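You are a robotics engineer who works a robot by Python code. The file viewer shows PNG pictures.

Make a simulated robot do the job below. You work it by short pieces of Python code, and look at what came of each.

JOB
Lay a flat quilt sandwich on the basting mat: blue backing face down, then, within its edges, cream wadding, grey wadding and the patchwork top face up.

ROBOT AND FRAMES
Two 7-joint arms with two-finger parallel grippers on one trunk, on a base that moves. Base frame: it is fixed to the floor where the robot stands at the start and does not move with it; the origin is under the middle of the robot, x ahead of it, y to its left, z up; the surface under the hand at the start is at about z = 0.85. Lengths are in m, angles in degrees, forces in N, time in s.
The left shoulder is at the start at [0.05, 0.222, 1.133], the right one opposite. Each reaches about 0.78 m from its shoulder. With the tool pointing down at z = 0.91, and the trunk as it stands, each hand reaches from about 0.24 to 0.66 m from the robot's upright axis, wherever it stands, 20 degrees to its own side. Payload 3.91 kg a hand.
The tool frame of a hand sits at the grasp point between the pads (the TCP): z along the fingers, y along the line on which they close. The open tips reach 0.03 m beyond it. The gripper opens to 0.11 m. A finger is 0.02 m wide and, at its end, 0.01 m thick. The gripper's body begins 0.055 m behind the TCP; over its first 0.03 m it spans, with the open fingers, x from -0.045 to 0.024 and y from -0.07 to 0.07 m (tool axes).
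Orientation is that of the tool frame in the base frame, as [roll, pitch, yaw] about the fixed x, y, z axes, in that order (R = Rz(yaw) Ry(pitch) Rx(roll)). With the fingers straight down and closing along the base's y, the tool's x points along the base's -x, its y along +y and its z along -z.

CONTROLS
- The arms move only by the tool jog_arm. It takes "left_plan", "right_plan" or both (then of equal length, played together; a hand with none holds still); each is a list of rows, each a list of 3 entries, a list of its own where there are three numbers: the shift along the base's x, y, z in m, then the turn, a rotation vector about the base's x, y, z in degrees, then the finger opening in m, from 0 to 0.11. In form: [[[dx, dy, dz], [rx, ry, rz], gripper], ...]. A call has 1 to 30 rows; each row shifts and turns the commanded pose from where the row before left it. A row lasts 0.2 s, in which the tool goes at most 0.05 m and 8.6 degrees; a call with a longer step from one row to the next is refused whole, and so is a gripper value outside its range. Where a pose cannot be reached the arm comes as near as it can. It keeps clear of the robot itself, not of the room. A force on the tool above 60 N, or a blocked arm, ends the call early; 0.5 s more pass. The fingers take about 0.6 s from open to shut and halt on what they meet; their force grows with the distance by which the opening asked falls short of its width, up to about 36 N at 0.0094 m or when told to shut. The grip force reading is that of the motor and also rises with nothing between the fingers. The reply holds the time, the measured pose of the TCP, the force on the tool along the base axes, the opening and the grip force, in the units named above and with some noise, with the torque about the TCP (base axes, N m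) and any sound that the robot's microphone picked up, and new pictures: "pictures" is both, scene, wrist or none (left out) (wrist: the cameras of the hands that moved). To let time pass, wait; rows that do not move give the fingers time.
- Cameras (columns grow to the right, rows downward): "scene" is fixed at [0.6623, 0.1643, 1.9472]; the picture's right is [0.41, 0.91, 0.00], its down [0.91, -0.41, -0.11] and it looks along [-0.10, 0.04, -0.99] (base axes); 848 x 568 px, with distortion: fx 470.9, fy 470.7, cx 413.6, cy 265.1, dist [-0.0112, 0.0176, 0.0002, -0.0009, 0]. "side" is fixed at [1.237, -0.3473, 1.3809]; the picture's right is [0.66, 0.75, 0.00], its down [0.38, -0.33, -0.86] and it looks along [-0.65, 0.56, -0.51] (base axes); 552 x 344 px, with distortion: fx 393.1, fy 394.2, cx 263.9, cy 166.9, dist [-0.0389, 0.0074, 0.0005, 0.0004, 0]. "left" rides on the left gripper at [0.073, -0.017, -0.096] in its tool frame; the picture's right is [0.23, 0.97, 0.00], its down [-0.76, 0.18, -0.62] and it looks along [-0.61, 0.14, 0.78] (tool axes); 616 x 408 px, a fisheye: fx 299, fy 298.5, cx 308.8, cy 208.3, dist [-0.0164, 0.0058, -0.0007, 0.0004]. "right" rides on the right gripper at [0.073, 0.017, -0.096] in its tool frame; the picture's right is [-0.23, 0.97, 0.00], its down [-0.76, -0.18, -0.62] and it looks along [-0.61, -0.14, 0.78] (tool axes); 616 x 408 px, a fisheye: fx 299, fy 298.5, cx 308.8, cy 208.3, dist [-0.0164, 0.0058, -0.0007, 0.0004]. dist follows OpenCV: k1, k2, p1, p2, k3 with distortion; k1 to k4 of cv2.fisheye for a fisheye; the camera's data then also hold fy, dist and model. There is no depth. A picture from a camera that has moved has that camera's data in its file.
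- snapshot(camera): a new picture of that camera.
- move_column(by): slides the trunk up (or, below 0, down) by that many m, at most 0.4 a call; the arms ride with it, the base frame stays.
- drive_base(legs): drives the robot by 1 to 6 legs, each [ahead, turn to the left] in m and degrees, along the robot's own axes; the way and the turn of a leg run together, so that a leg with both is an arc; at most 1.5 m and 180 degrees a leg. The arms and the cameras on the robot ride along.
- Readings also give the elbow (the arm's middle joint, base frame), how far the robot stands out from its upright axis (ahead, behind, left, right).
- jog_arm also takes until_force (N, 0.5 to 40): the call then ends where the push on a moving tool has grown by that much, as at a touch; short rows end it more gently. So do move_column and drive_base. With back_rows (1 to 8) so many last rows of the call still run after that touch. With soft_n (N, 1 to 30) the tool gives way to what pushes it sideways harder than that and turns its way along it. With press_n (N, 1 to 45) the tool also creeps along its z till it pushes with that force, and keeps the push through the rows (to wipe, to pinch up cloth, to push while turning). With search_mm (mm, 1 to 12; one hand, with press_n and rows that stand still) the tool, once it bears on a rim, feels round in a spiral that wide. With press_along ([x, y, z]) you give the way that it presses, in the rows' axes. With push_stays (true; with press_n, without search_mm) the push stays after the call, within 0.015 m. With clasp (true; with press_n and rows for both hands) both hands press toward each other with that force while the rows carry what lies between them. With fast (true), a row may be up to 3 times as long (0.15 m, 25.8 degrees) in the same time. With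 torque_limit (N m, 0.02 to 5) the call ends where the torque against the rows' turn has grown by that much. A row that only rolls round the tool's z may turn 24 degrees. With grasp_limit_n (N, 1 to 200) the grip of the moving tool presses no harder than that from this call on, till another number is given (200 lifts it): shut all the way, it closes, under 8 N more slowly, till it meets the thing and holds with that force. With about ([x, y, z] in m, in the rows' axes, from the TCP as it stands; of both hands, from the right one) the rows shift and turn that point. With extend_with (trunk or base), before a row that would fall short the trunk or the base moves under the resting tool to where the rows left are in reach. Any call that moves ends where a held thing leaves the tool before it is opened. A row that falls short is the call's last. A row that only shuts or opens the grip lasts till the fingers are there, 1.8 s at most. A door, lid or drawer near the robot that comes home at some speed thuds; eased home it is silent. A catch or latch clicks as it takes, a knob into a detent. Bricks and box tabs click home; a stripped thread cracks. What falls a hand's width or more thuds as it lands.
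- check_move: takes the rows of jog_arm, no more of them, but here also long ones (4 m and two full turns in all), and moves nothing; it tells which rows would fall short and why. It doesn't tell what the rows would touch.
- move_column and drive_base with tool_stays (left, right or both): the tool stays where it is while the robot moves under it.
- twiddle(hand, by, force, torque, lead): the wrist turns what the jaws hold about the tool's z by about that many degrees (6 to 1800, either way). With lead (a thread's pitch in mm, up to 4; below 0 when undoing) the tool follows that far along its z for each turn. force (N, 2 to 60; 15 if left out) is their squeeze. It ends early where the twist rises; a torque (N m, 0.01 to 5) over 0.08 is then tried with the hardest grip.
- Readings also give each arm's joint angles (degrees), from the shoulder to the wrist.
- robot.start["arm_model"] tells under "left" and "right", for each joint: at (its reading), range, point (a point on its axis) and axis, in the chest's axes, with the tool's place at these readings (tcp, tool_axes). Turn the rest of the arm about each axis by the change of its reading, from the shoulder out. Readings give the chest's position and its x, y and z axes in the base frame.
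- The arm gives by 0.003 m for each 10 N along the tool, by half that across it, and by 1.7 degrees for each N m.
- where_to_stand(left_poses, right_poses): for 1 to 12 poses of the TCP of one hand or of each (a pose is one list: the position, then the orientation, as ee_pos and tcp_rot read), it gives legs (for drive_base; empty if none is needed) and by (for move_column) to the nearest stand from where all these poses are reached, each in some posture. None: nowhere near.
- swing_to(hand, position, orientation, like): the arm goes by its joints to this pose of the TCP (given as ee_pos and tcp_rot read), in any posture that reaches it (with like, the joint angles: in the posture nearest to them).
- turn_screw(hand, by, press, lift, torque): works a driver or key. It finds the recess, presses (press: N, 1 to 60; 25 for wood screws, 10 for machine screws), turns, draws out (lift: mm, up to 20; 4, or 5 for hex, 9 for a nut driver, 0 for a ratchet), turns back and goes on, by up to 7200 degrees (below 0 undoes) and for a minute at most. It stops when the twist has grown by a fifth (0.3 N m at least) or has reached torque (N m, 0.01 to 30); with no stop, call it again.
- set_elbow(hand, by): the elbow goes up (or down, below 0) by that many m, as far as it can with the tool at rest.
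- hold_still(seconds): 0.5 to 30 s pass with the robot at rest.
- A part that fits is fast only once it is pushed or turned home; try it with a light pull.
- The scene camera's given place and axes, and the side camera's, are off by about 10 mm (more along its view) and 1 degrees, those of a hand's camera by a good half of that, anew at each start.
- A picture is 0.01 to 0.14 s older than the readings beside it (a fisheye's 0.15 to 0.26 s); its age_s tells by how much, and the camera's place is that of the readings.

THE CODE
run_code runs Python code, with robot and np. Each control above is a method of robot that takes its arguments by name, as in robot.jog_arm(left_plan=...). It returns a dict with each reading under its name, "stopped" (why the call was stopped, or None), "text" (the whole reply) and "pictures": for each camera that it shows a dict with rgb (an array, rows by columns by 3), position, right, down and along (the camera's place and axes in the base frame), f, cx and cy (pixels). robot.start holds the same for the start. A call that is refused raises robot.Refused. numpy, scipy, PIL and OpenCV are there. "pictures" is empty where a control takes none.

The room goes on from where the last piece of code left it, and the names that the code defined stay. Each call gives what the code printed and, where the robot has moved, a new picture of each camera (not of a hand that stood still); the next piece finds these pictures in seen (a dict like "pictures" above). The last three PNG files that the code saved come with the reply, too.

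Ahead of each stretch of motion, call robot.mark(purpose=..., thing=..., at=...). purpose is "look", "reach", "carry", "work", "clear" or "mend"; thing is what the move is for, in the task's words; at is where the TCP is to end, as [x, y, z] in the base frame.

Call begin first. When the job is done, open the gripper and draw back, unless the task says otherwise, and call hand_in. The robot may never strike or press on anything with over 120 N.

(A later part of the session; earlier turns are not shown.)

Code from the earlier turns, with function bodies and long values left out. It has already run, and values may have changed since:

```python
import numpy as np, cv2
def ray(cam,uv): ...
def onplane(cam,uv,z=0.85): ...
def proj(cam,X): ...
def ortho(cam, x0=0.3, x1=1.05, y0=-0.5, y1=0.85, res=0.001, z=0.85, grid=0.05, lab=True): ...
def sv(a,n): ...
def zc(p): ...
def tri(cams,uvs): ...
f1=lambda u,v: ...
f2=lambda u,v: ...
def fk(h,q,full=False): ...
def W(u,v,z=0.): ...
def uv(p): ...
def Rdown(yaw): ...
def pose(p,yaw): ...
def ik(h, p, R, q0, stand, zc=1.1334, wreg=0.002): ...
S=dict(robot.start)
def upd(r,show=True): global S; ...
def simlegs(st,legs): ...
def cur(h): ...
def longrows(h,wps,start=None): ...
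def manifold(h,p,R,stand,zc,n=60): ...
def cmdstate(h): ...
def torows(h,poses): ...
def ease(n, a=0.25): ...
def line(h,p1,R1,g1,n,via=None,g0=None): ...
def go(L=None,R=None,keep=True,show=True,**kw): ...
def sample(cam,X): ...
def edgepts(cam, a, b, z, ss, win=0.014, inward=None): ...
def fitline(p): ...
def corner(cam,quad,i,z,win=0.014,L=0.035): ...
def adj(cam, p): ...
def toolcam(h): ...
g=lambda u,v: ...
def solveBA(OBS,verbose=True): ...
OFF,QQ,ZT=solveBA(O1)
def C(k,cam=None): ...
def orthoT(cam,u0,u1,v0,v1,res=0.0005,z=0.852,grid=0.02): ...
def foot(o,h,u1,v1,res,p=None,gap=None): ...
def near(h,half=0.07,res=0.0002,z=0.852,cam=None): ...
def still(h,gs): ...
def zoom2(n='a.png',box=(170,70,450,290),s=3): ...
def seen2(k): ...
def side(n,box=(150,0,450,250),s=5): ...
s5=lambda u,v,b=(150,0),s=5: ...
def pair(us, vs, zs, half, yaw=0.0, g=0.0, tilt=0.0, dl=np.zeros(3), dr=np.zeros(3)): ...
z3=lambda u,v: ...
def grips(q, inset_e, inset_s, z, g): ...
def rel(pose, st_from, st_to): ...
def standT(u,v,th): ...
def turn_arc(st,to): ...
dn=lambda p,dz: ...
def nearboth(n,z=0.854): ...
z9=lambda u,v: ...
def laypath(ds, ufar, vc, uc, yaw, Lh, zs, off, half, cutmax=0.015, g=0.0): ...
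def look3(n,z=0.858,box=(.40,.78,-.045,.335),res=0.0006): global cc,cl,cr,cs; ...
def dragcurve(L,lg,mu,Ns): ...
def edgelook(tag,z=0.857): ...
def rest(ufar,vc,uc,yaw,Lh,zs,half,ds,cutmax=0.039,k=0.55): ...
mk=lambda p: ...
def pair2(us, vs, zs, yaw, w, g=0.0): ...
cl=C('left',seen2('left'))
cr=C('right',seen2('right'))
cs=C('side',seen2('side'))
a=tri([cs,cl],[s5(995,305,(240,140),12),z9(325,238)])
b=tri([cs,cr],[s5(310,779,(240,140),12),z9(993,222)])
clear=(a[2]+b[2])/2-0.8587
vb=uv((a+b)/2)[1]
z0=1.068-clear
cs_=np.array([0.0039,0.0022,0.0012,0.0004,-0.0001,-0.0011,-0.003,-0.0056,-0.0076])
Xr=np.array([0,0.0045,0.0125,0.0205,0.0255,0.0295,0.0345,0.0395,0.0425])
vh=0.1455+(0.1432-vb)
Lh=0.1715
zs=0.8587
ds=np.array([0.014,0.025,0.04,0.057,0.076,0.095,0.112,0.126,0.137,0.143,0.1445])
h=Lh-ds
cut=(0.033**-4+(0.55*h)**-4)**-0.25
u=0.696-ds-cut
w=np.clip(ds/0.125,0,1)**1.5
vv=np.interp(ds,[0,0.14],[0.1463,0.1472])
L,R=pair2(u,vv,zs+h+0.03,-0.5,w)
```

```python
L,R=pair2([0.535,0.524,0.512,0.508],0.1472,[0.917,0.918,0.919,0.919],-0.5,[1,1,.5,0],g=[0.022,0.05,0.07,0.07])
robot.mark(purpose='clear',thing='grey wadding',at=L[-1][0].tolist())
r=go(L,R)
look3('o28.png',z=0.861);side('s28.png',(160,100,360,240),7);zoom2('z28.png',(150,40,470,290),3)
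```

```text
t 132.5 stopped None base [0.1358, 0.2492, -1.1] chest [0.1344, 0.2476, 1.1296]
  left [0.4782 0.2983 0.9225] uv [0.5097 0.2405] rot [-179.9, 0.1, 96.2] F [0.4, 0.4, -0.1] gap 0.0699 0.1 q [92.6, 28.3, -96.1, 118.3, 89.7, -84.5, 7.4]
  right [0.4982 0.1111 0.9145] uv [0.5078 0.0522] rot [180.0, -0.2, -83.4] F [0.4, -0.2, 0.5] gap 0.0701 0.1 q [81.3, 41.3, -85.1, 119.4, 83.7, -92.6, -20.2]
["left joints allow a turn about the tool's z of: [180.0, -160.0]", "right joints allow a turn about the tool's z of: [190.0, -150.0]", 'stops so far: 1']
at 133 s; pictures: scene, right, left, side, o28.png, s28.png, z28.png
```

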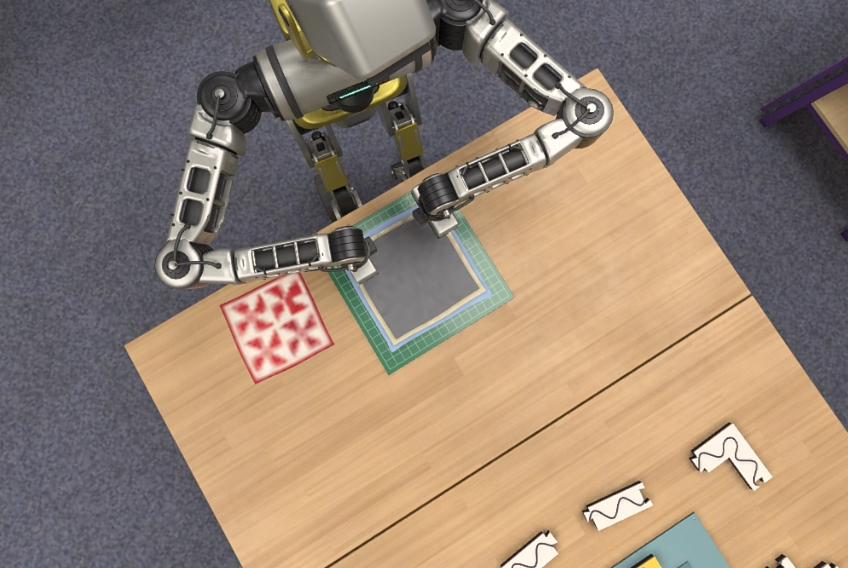

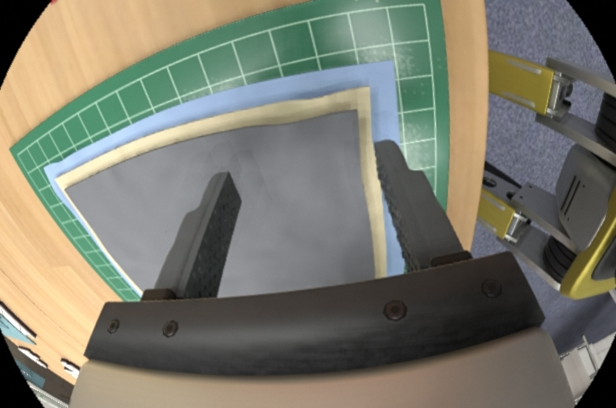

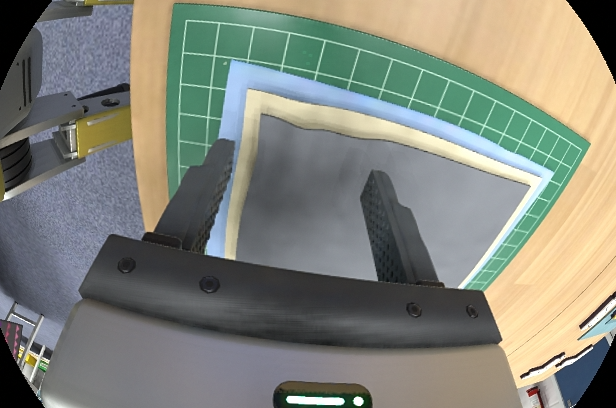

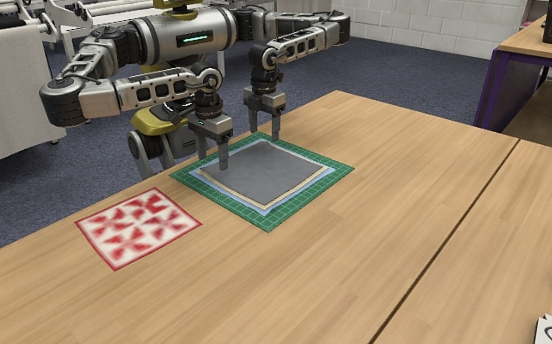

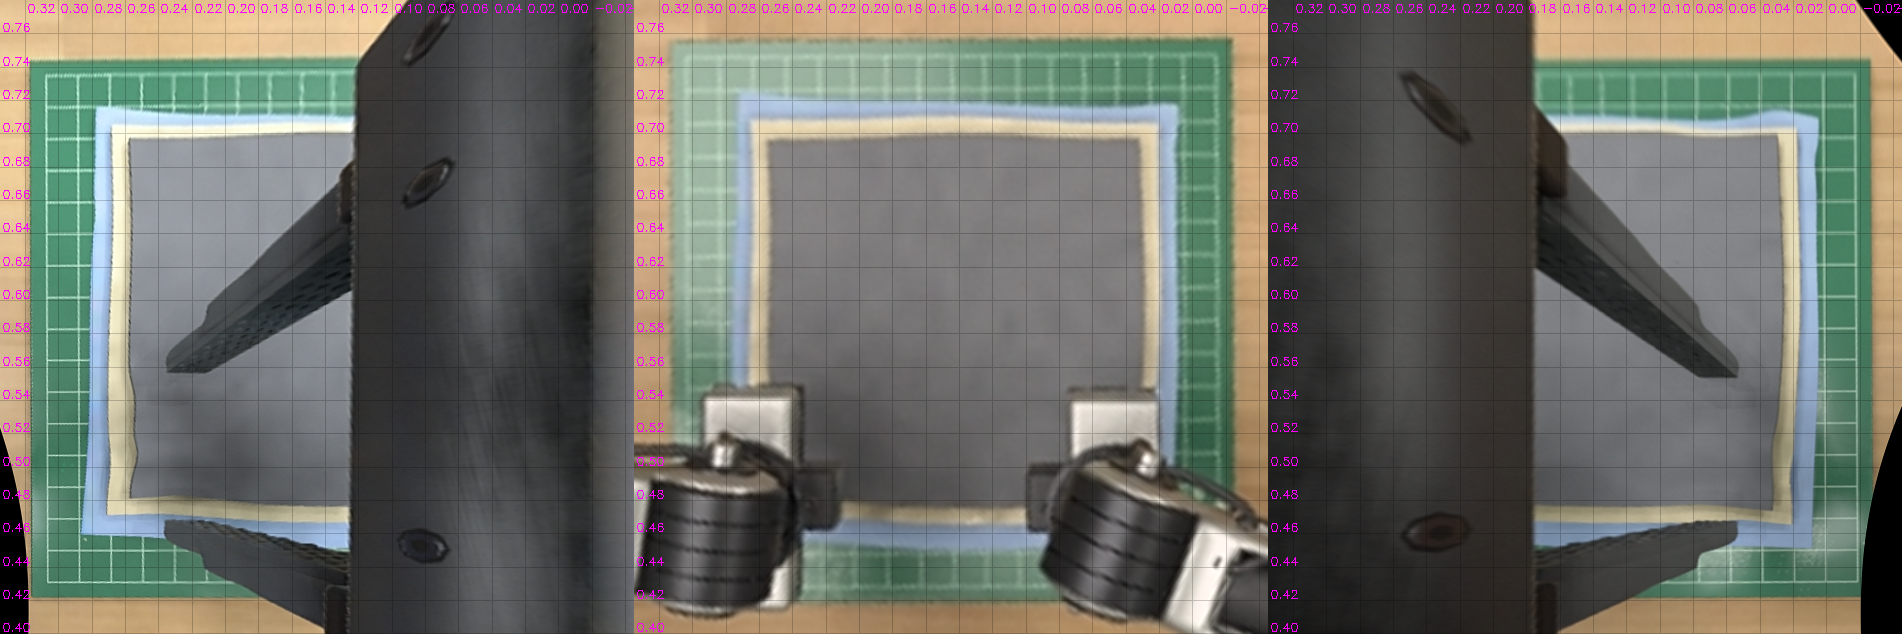

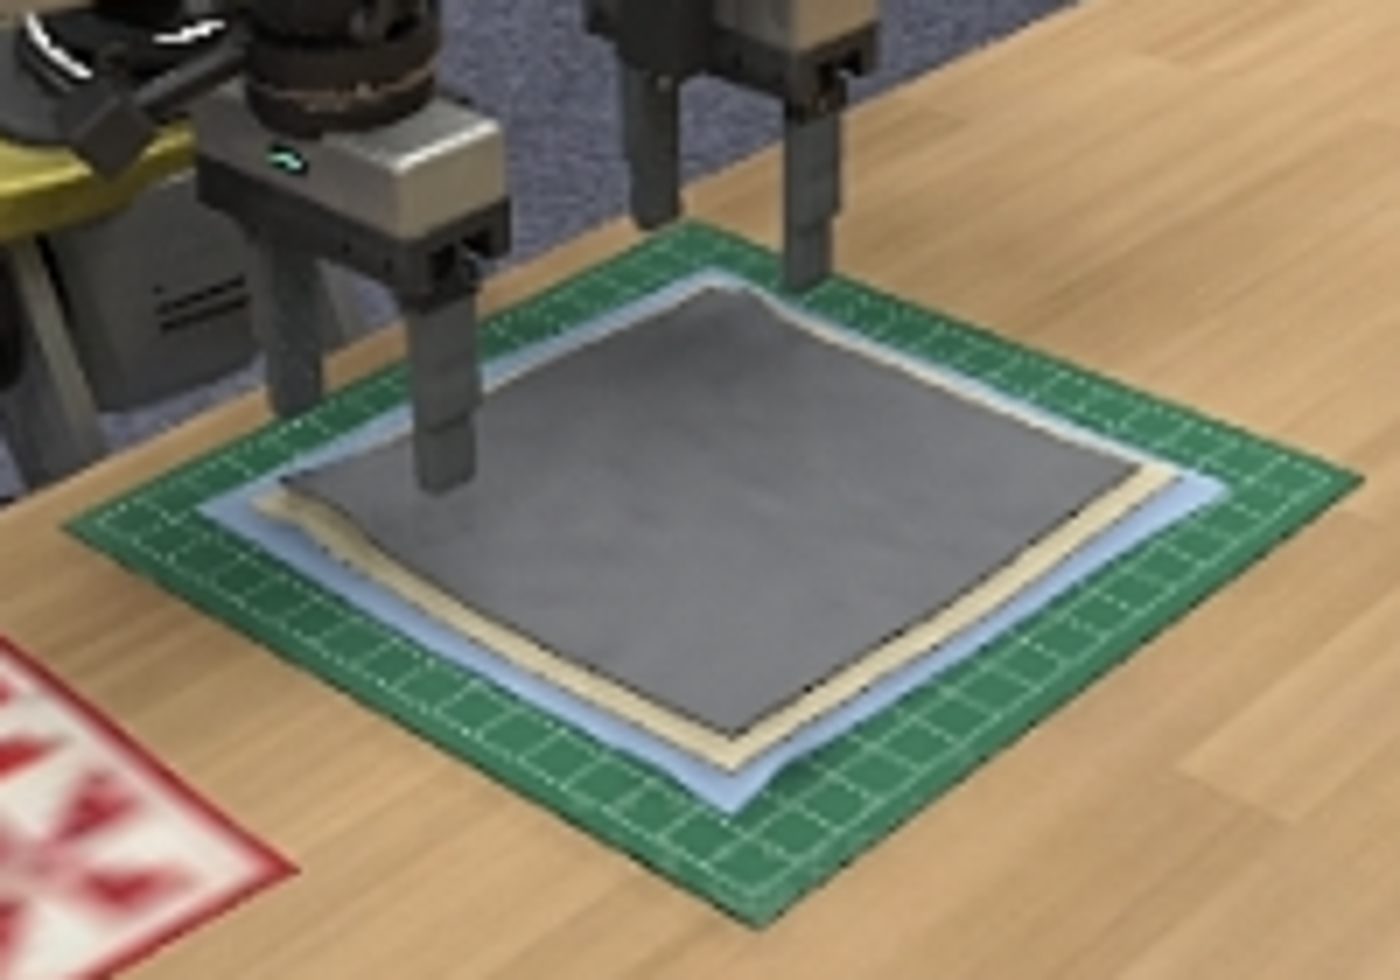

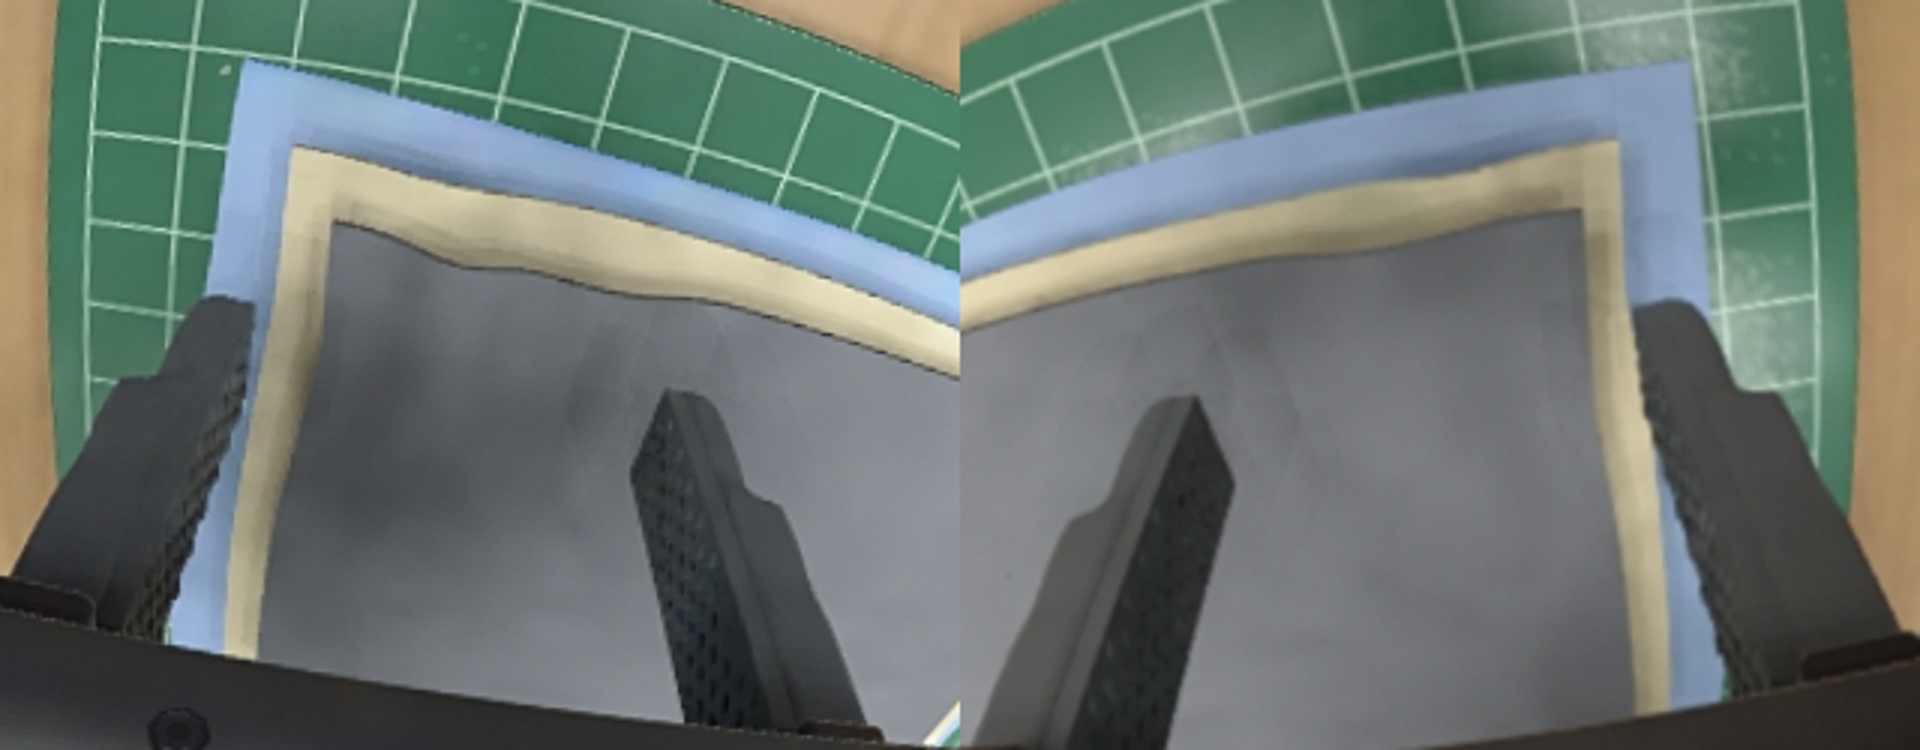

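```python
Lp=line('left',W(0.522,0.243,0.892),Rdown(96),0.022,5,via=W(0.522,0.243,0.92));Rp=line('right',W(0.503,0.048,0.892),Rdown(-84),0.006,5,via=W(0.503,0.048,0.917))
Lp=[(p,R_,g) for (p,R_,_),g in zip(Lp,[.04,.022,.022,.022,.022])];Rp=[(p,R_,g) for (p,R_,_),g in zip(Rp,[.03,.006,.006,.006,.006])]
robot.mark(purpose='work',thing='grey wadding',at=Lp[-1][0].tolist())
r=go(Lp,Rp,show=False)
r=go(still('left',[.022]*4),still('right',[.006]*4),keep=False,press_n=5)
CMD={}
Lp=[(W(0.522,0.243,z),Rdown(96),g) for z,g in ((0.897,.022),(0.912,.022),(0.93,.044))];Rp=[(W(0.503,0.048,z),Rdown(-84),g) for z,g in ((0.897,.006),(0.912,.006),(0.93,.044))]
robot.mark(purpose='clear',thing='grey wadding',at=Lp[-1][0].tolist())
r=go(Lp,Rp)
look3('o29.png',z=0.861);side('s29.png',(160,100,360,240),7)
```

```text
["left joints allow a turn about the tool's z of: [170.0, -170.0]", "right joints allow a turn about the tool's z of: [190.0, -150.0]", 'stops so far: 1']
t 134.9 stopped None base [0.1358, 0.2492, -1.1] chest [0.1339, 0.2478, 1.1298]
  left [0.49   0.3022 0.8901] uv [0.5219 0.243 ] rot [179.9, 0.2, 96.1] F [-0.9, 0.7, 4.3] gap 0.0218 0.0 q [88.9, 28.7, -98.8, 115.6, 85.0, -81.9, 4.8]
  right [0.494  0.1055 0.8888] uv [0.5029 0.0471] rot [-180.0, -0.2, -84.0] F [-0.6, 0.2, 4.2] gap 0.0059 0.1 q [78.2, 42.8, -86.9, 119.7, 79.8, -90.1, -20.6]
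["left joints allow a turn about the tool's z of: [170.0, -170.0]", "right joints allow a turn about the tool's z of: [190.0, -150.0]", 'stops so far: 1']
t 136.1 stopped None base [0.1358, 0.2492, -1.1] chest [0.1344, 0.2477, 1.1296]
  left [0.4883 0.305  0.9272] uv [0.5205 0.2459] rot [179.9, -0.3, 96.1] F [0.9, 0.1, 0.1] gap 0.0436 0.1 q [92.6, 29.1, -95.1, 116.6, 90.2, -85.9, 4.9]
  right [0.4937 0.1066 0.9291] uv [0.5028 0.0483] rot [-179.6, 0.2, -84.0] F [-0.3, 0.1, -0.6] gap 0.0439 0.1 q [82.0, 43.0, -83.1, 120.8, 85.5, -93.9, -20.0]
["left joints allow a turn about the tool's z of: [170.0, -160.0]", "right joints allow a turn about the tool's z of: [190.0, -150.0]", 'stops so far: 1']
at 136 s; pictures: scene, right, left, side, o29.png, s29.png
```

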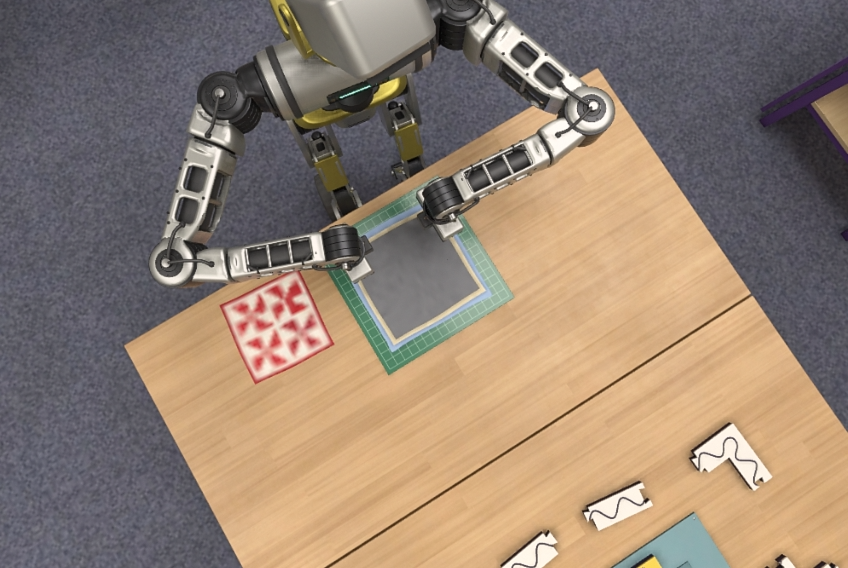

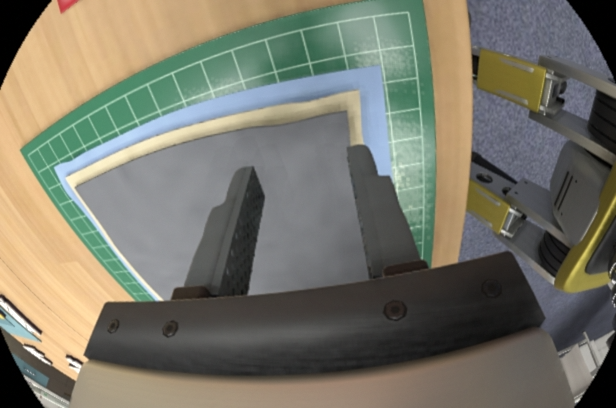

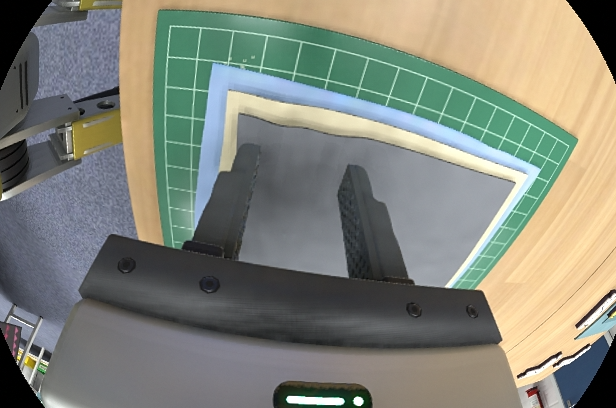

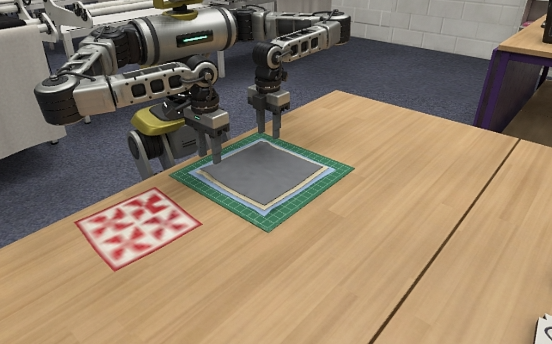

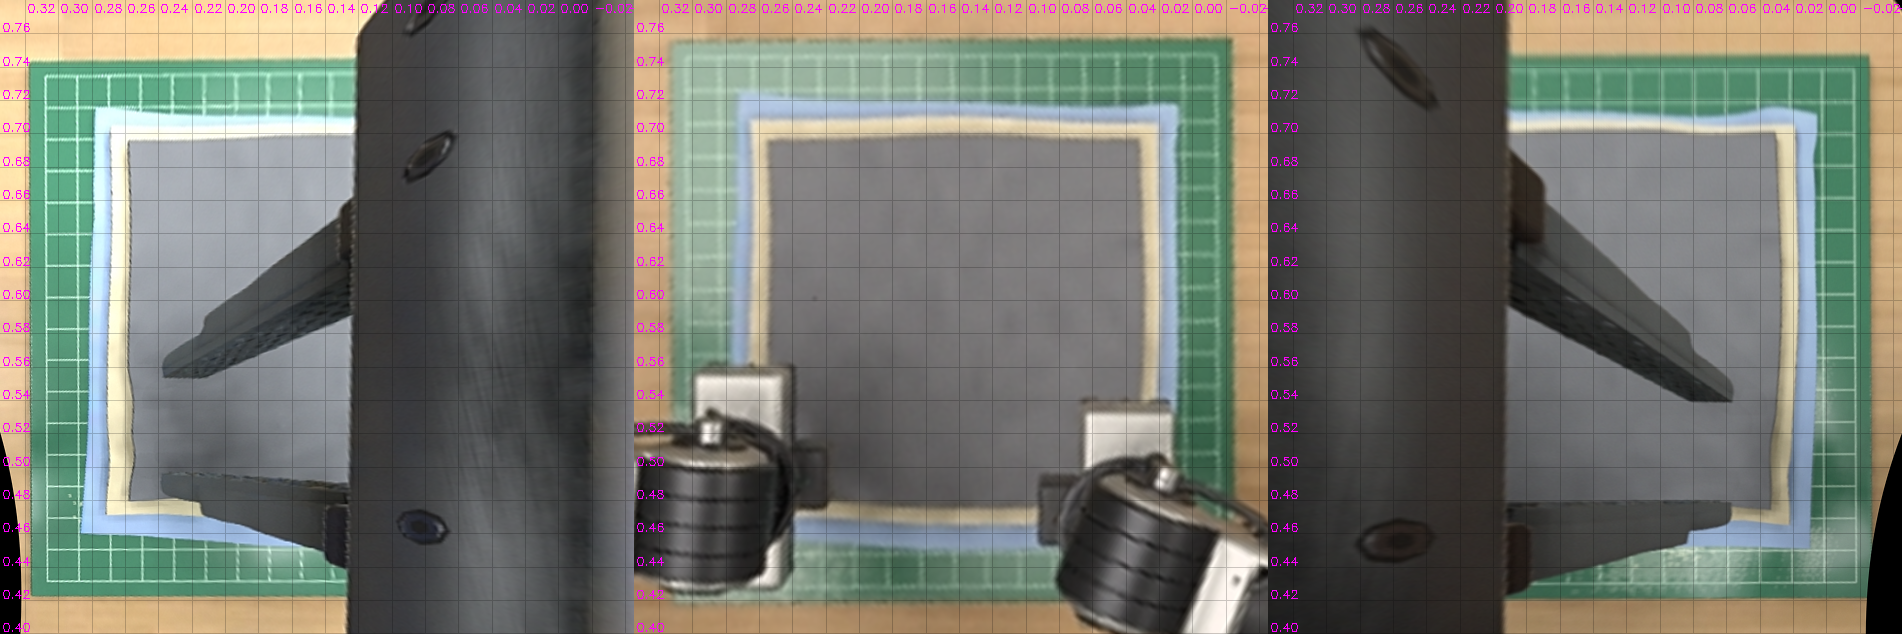

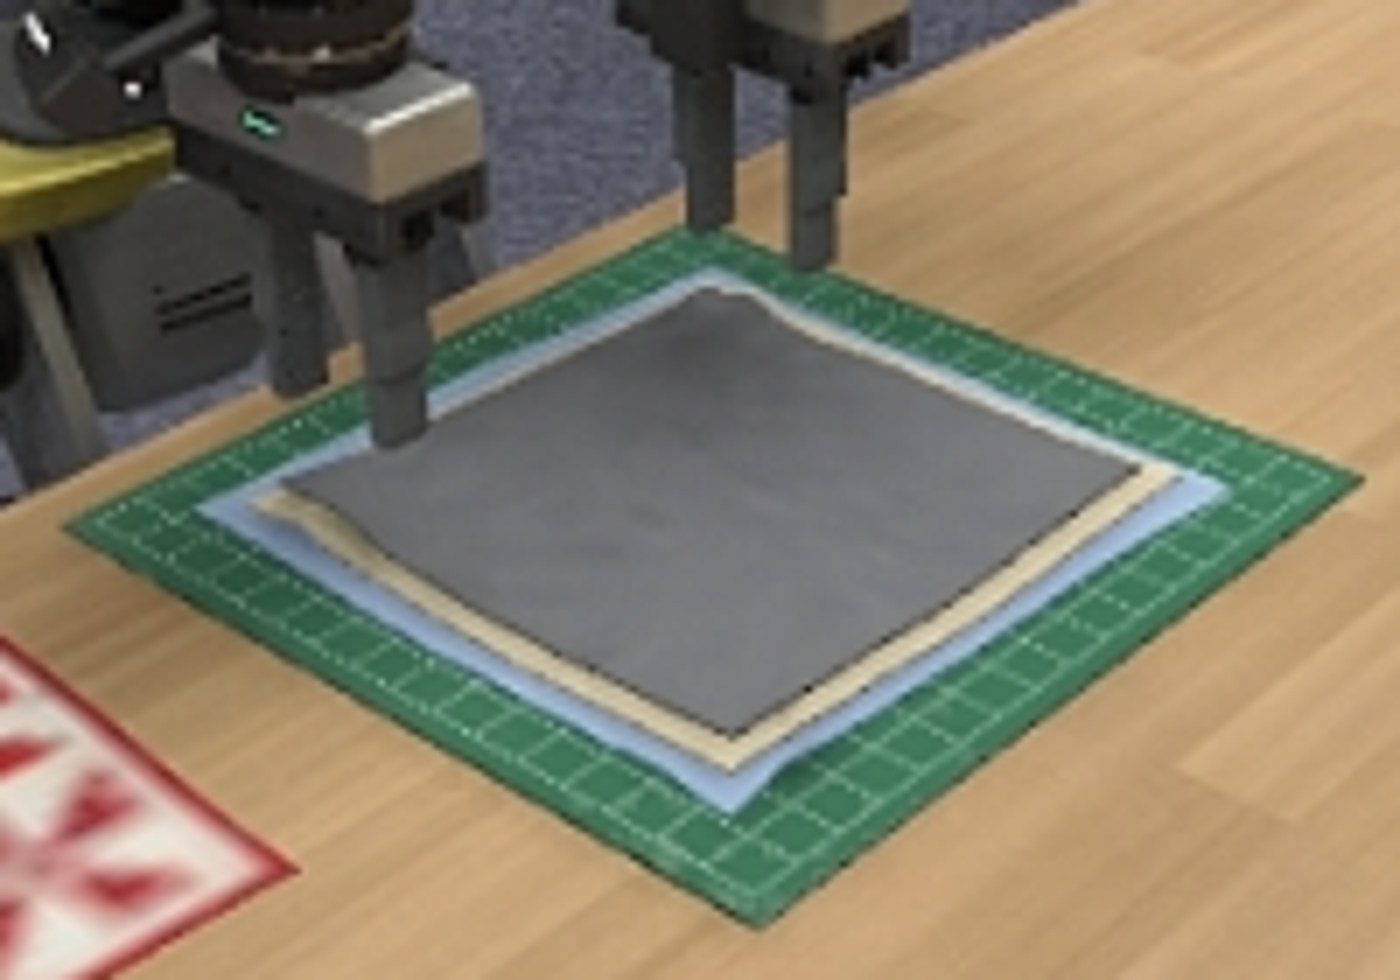

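```python
gl,gr=grips(QQ['top'],0.034,0.02,0.902,0.044);print(uv(gl[0]),uv(gr[0]))
robot.mark(purpose='reach',thing='patchwork top',at=dn(gl,-0.02)[0].tolist())
r=upd(robot.drive_base(legs=[[0,-29]]));CMD={}
if not r['stopped']:
    Lp=line('left',*gl,9,via=(cmdstate('left')[0]*0.3+gl[0]*0.7)+[0,0,0.03]);Rp=line('right',*gr,9,via=(cmdstate('right')[0]*0.3+gr[0]*0.7)+[0,0,0.03])
    c=robot.check_move(left_plan=torows('left',Lp+[dn(gl,-0.022)]),right_plan=torows('right',Rp+[dn(gr,-0.022)]));print(c['text'])
    if 'every row' in c['text']:
        r=go(Lp,Rp);nearboth('n5.png',z=0.852)
```

```text
[ 0.4713 -0.102 ] [ 0.4593 -0.2598]
t 138.3 stopped None base [0.1354, 0.2452, -30.4] chest [0.1344, 0.2477, 1.1296]
  left [0.472  0.1249 0.9278] uv [0.4833 0.069 ] rot [179.9, -0.3, 66.7] F [0.7, -0.4, 0.9] gap 0.0436 0.1 q [92.6, 29.0, -95.1, 116.6, 90.2, -85.9, 4.5]
  right [ 0.3805 -0.0502  0.9278] uv [ 0.372  -0.0943] rot [-179.9, 0.2, -112.9] F [-0.6, -0.4, -0.2] gap 0.0439 0.0 q [81.9, 42.9, -83.2, 120.8, 85.4, -93.9, -20.0]
every row is in reach
t 140.6 stopped None base [0.1354, 0.2453, -30.5] chest [0.1355, 0.2479, 1.1302]
  left [ 0.4795 -0.0468  0.9021] uv [ 0.4708 -0.1024] rot [-179.8, -0.3, 92.1] F [0.8, 0.6, 0.1] gap 0.0436 0.0 q [88.0, -2.6, -95.0, 70.8, 90.0, -84.9, 15.9]
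  right [ 0.487  -0.2067  0.9022] uv [ 0.4596 -0.2621] rot [-179.9, -0.2, -87.5] F [-0.4, -0.6, 0.8] gap 0.0439 0.0 q [81.3, 36.4, -82.9, 76.7, 82.5, -90.1, -83.0]
["left joints allow a turn about the tool's z of: [180.0, -150.0]", "right joints allow a turn about the tool's z of: [250.0, -90.0]", 'stops so far: 1']
at 141 s; pictures: scene, right, left, side, n5.png
```

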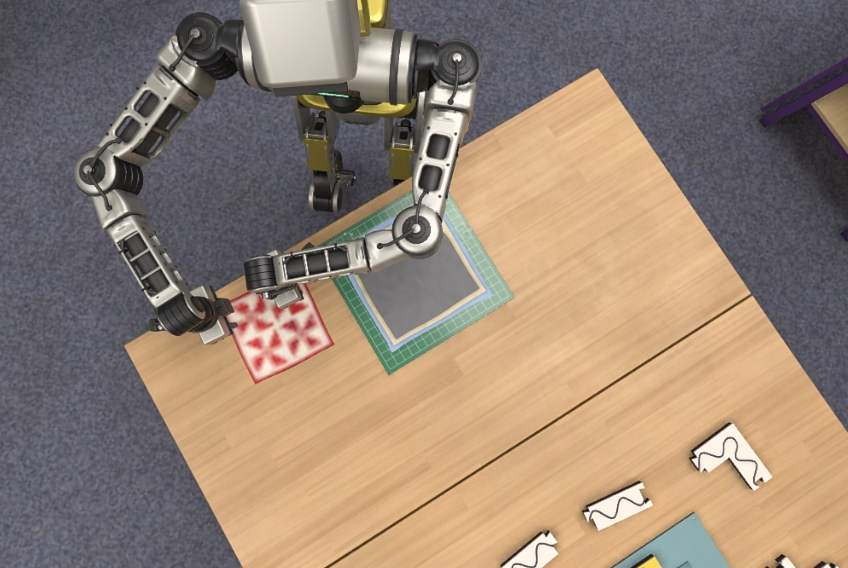

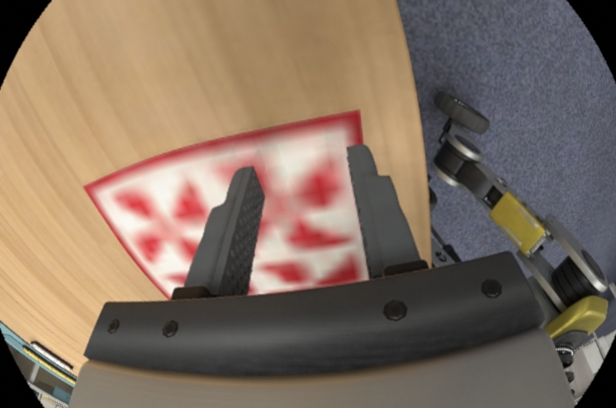

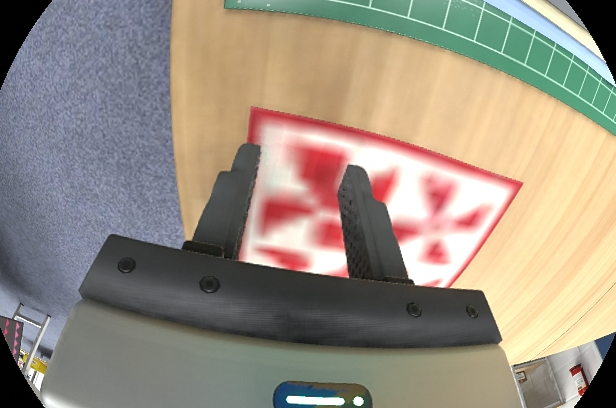

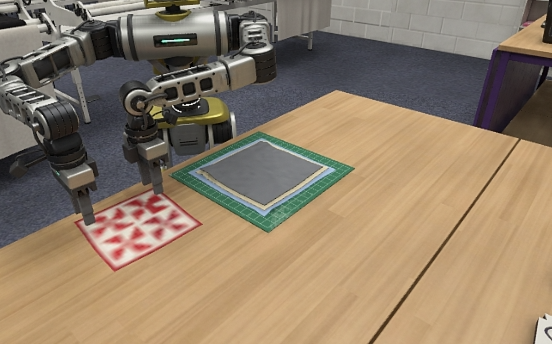

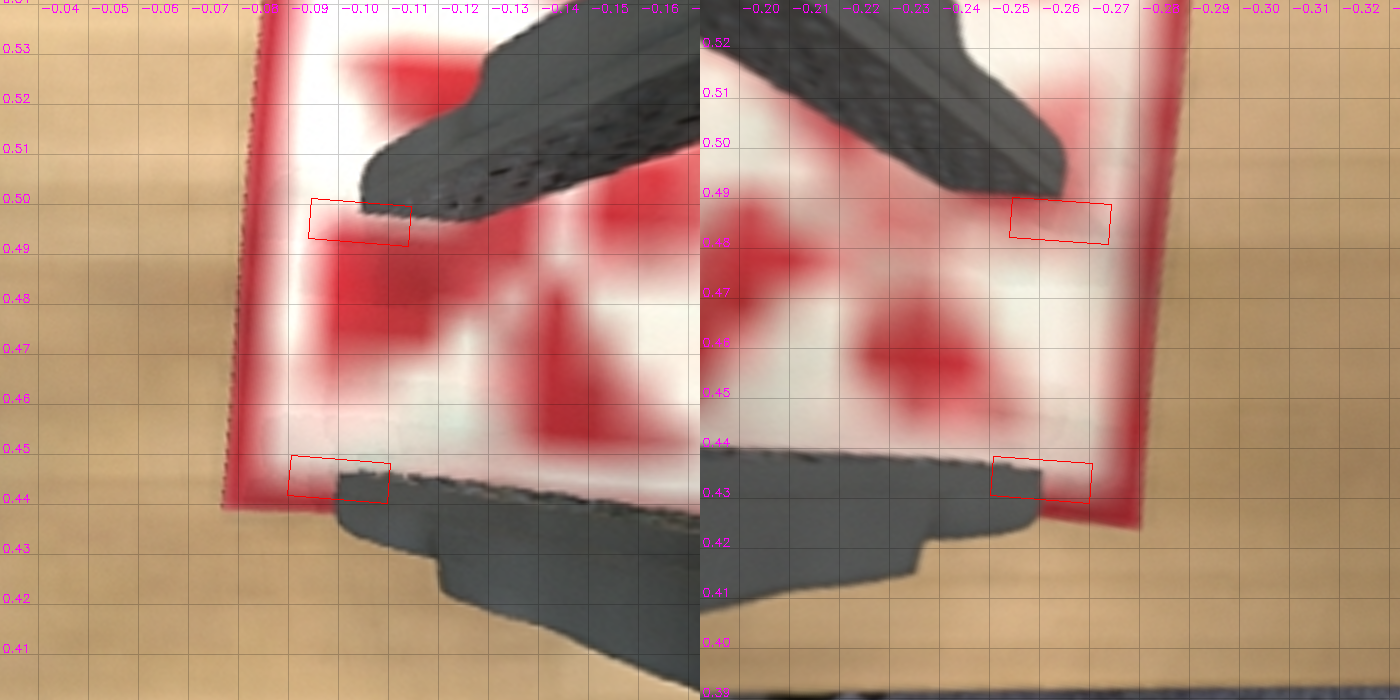

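```python
pl=W(0.4708,-0.0995,0.8855);pr=W(0.459,-0.262,0.8855)
r=go(line('left',pl,gl[1],0.044,2),line('right',pr,gr[1],0.044,2),show=False)
r=go(still('left',[.044]*4+[0]),still('right',[.044]*4+[0]),keep=False,press_n=4)
zoom2('z30.png')
```

```text
["left joints allow a turn about the tool's z of: [180.0, -150.0]", "right joints allow a turn about the tool's z of: [260.0, -80.0]", 'stops so far: 1']
t 147.4 stopped None base [0.1355, 0.2453, -30.5] chest [0.1351, 0.2482, 1.1302]
  left [ 0.4799 -0.0453  0.8814] uv [ 0.4713 -0.101 ] rot [179.8, 0.2, 92.2] F [0.3, -0.6, 4.8] gap 0.002 14.1 q [85.9, -2.2, -96.2, 71.5, 87.8, -82.8, 16.6]
  right [ 0.4858 -0.2083  0.8817] uv [ 0.4582 -0.2636] rot [-179.8, 0.2, -87.5] F [0.4, 1.7, 3.4] gap 0.0077 28.6 q [78.9, 36.1, -83.1, 75.6, 81.4, -87.9, -83.6]
["left joints allow a turn about the tool's z of: [180.0, -160.0]", "right joints allow a turn about the tool's z of: [260.0, -80.0]", 'stops so far: 1']
at 147 s; pictures: scene, right, left, side, z30.png
```

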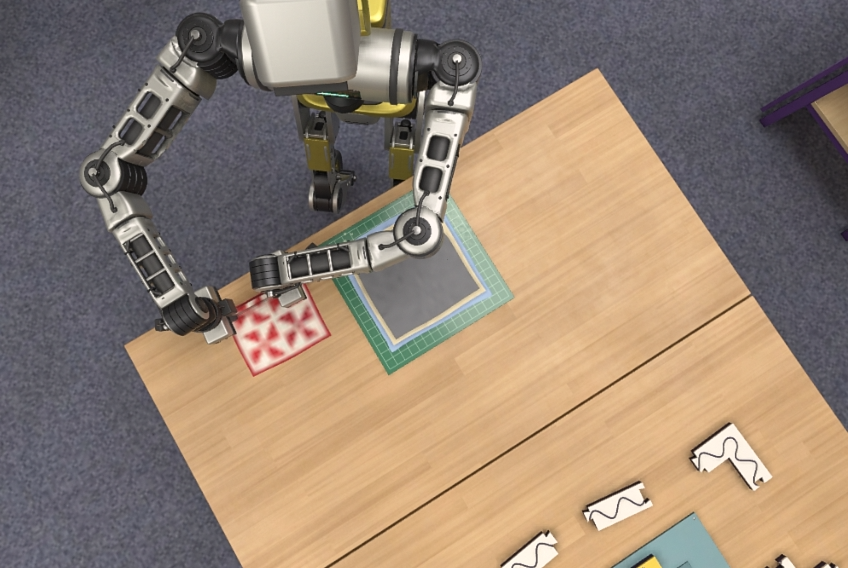

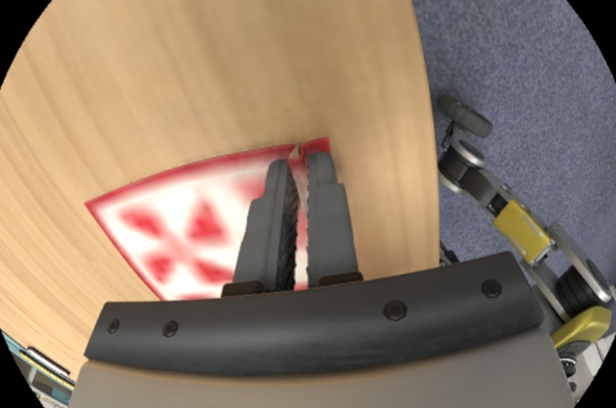

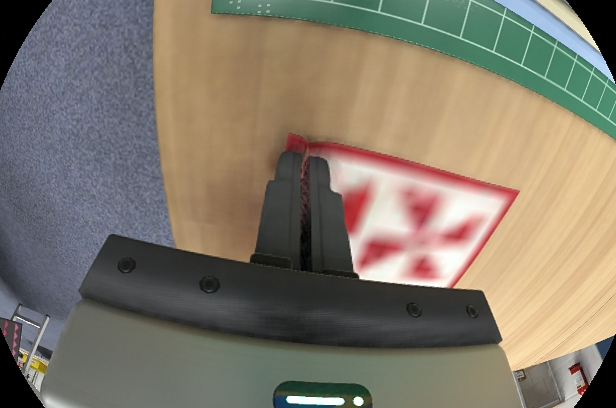

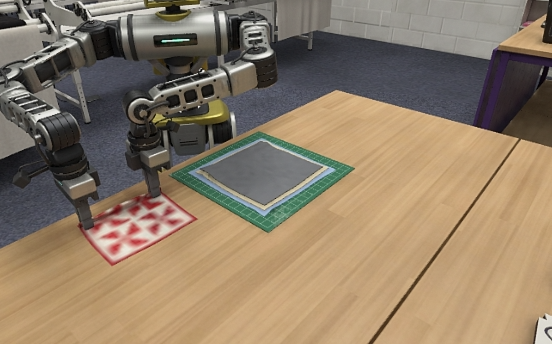

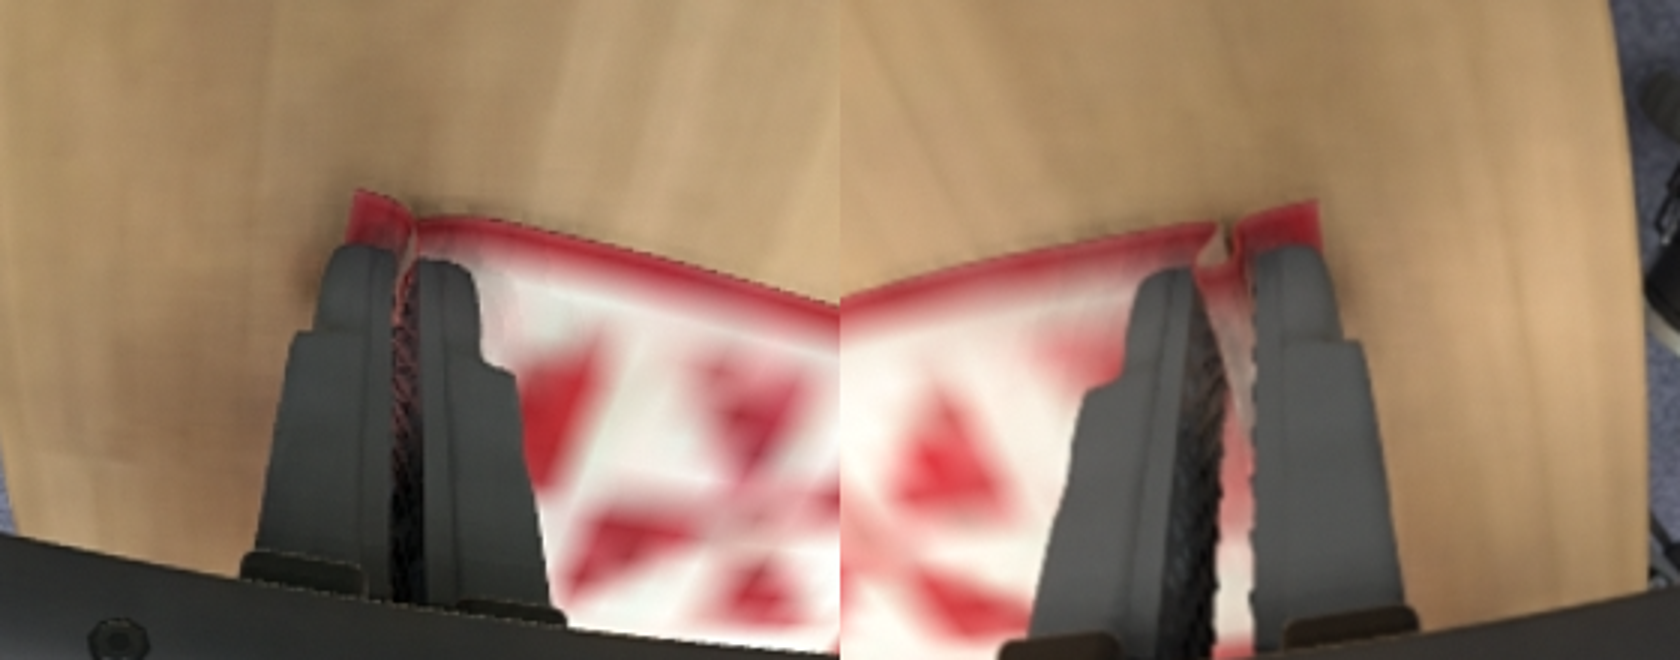

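```python
CMD={};st=np.array(S['robot x, y, heading'])
legs=[[0,27.0]];A4=simlegs(st,legs)
pa,pb=cur('left')[0],cur('right')[0]
half=np.linalg.norm((pa-pb)[:2])/2-0.0007;print(half)
Lt,Rt=pair([0.685],0.144,1.06,half,yaw=-0.3)
a,b=rel(Lt[0],st,A4),rel(Rt[0],st,A4)
ca=uv((a[0]+b[0])/2);c0=uv((pa+pb)/2);print(c0,ca)
s=ease(18,0.3)
sz=np.clip(s/0.75,0,1);sz=1-(1-sz)**1.4
sh=np.clip((s-0.4)/0.6,0,1)**1.6
yaw0=-4.5;yaw1=st[2]-A4[2]-0.3
L,R=pair(c0[0]+(ca[0]-c0[0])*s**1.3,c0[1]+(ca[1]-c0[1])*sh,0.882+(1.06-0.882)*sz,half,yaw=yaw0+(yaw1-yaw0)*sh)
c=robot.check_move(left_plan=torows('left',L),right_plan=torows('right',R));print(c['text'])
if 'every row' in c['text']:
    robot.mark(purpose='carry',thing='patchwork top',at=W(0.55,0.225,0.92).tolist())
    r=go(L,R)
    if not r['stopped'] and min(r['left_finger_gap'],r['right_finger_gap'])>0.0008:
        r=upd(robot.drive_base(legs=legs));CMD={}
        side('s31.png',(130,30,400,260),5)
```

```text
0.08085337209459827
[ 0.4648 -0.1823] [ 0.5901 -0.0838]
every row is in reach
t 151.5 stopped None base [0.1355, 0.2453, -30.5] chest [0.136, 0.2462, 1.1274]
  left [0.6226 0.0622 1.0581] uv [ 0.6256 -0.0109] rot [179.9, -0.1, 69.2] F [0.0, -0.8, -0.1] gap 0.002 14.9 q [101.3, 19.1, -84.6, 71.4, 97.3, -102.0, -26.7]
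  right [ 0.5678 -0.0914  1.0576] uv [ 0.5533 -0.157 ] rot [179.9, 0.1, -111.1] F [0.7, 1.5, -0.1] gap 0.0075 27.7 q [97.3, 11.7, -77.4, 58.6, 88.9, -105.8, -51.9]
["left joints allow a turn about the tool's z of: [140.0, -200.0]", "right joints allow a turn about the tool's z of: [220.0, -120.0]", 'stops so far: 1']
t 153.4 stopped None base [0.1369, 0.2431, -3.1] chest [0.1361, 0.2459, 1.1274]
  left [0.6535 0.3066 1.0587] uv [0.6848 0.2283] rot [-180.0, 0.0, 96.6] F [0.1, -1.9, -0.3] gap 0.002 14.6 q [101.2, 19.1, -84.5, 71.5, 97.2, -102.1, -26.7]
  right [0.674  0.1449 1.0583] uv [0.6863 0.0653] rot [179.8, 0.0, -83.7] F [-0.2, 0.9, -0.9] gap 0.0077 28.4 q [97.3, 11.5, -77.4, 58.2, 88.8, -105.8, -52.1]
at 154 s; pictures: scene, right, left, side, s31.png
```

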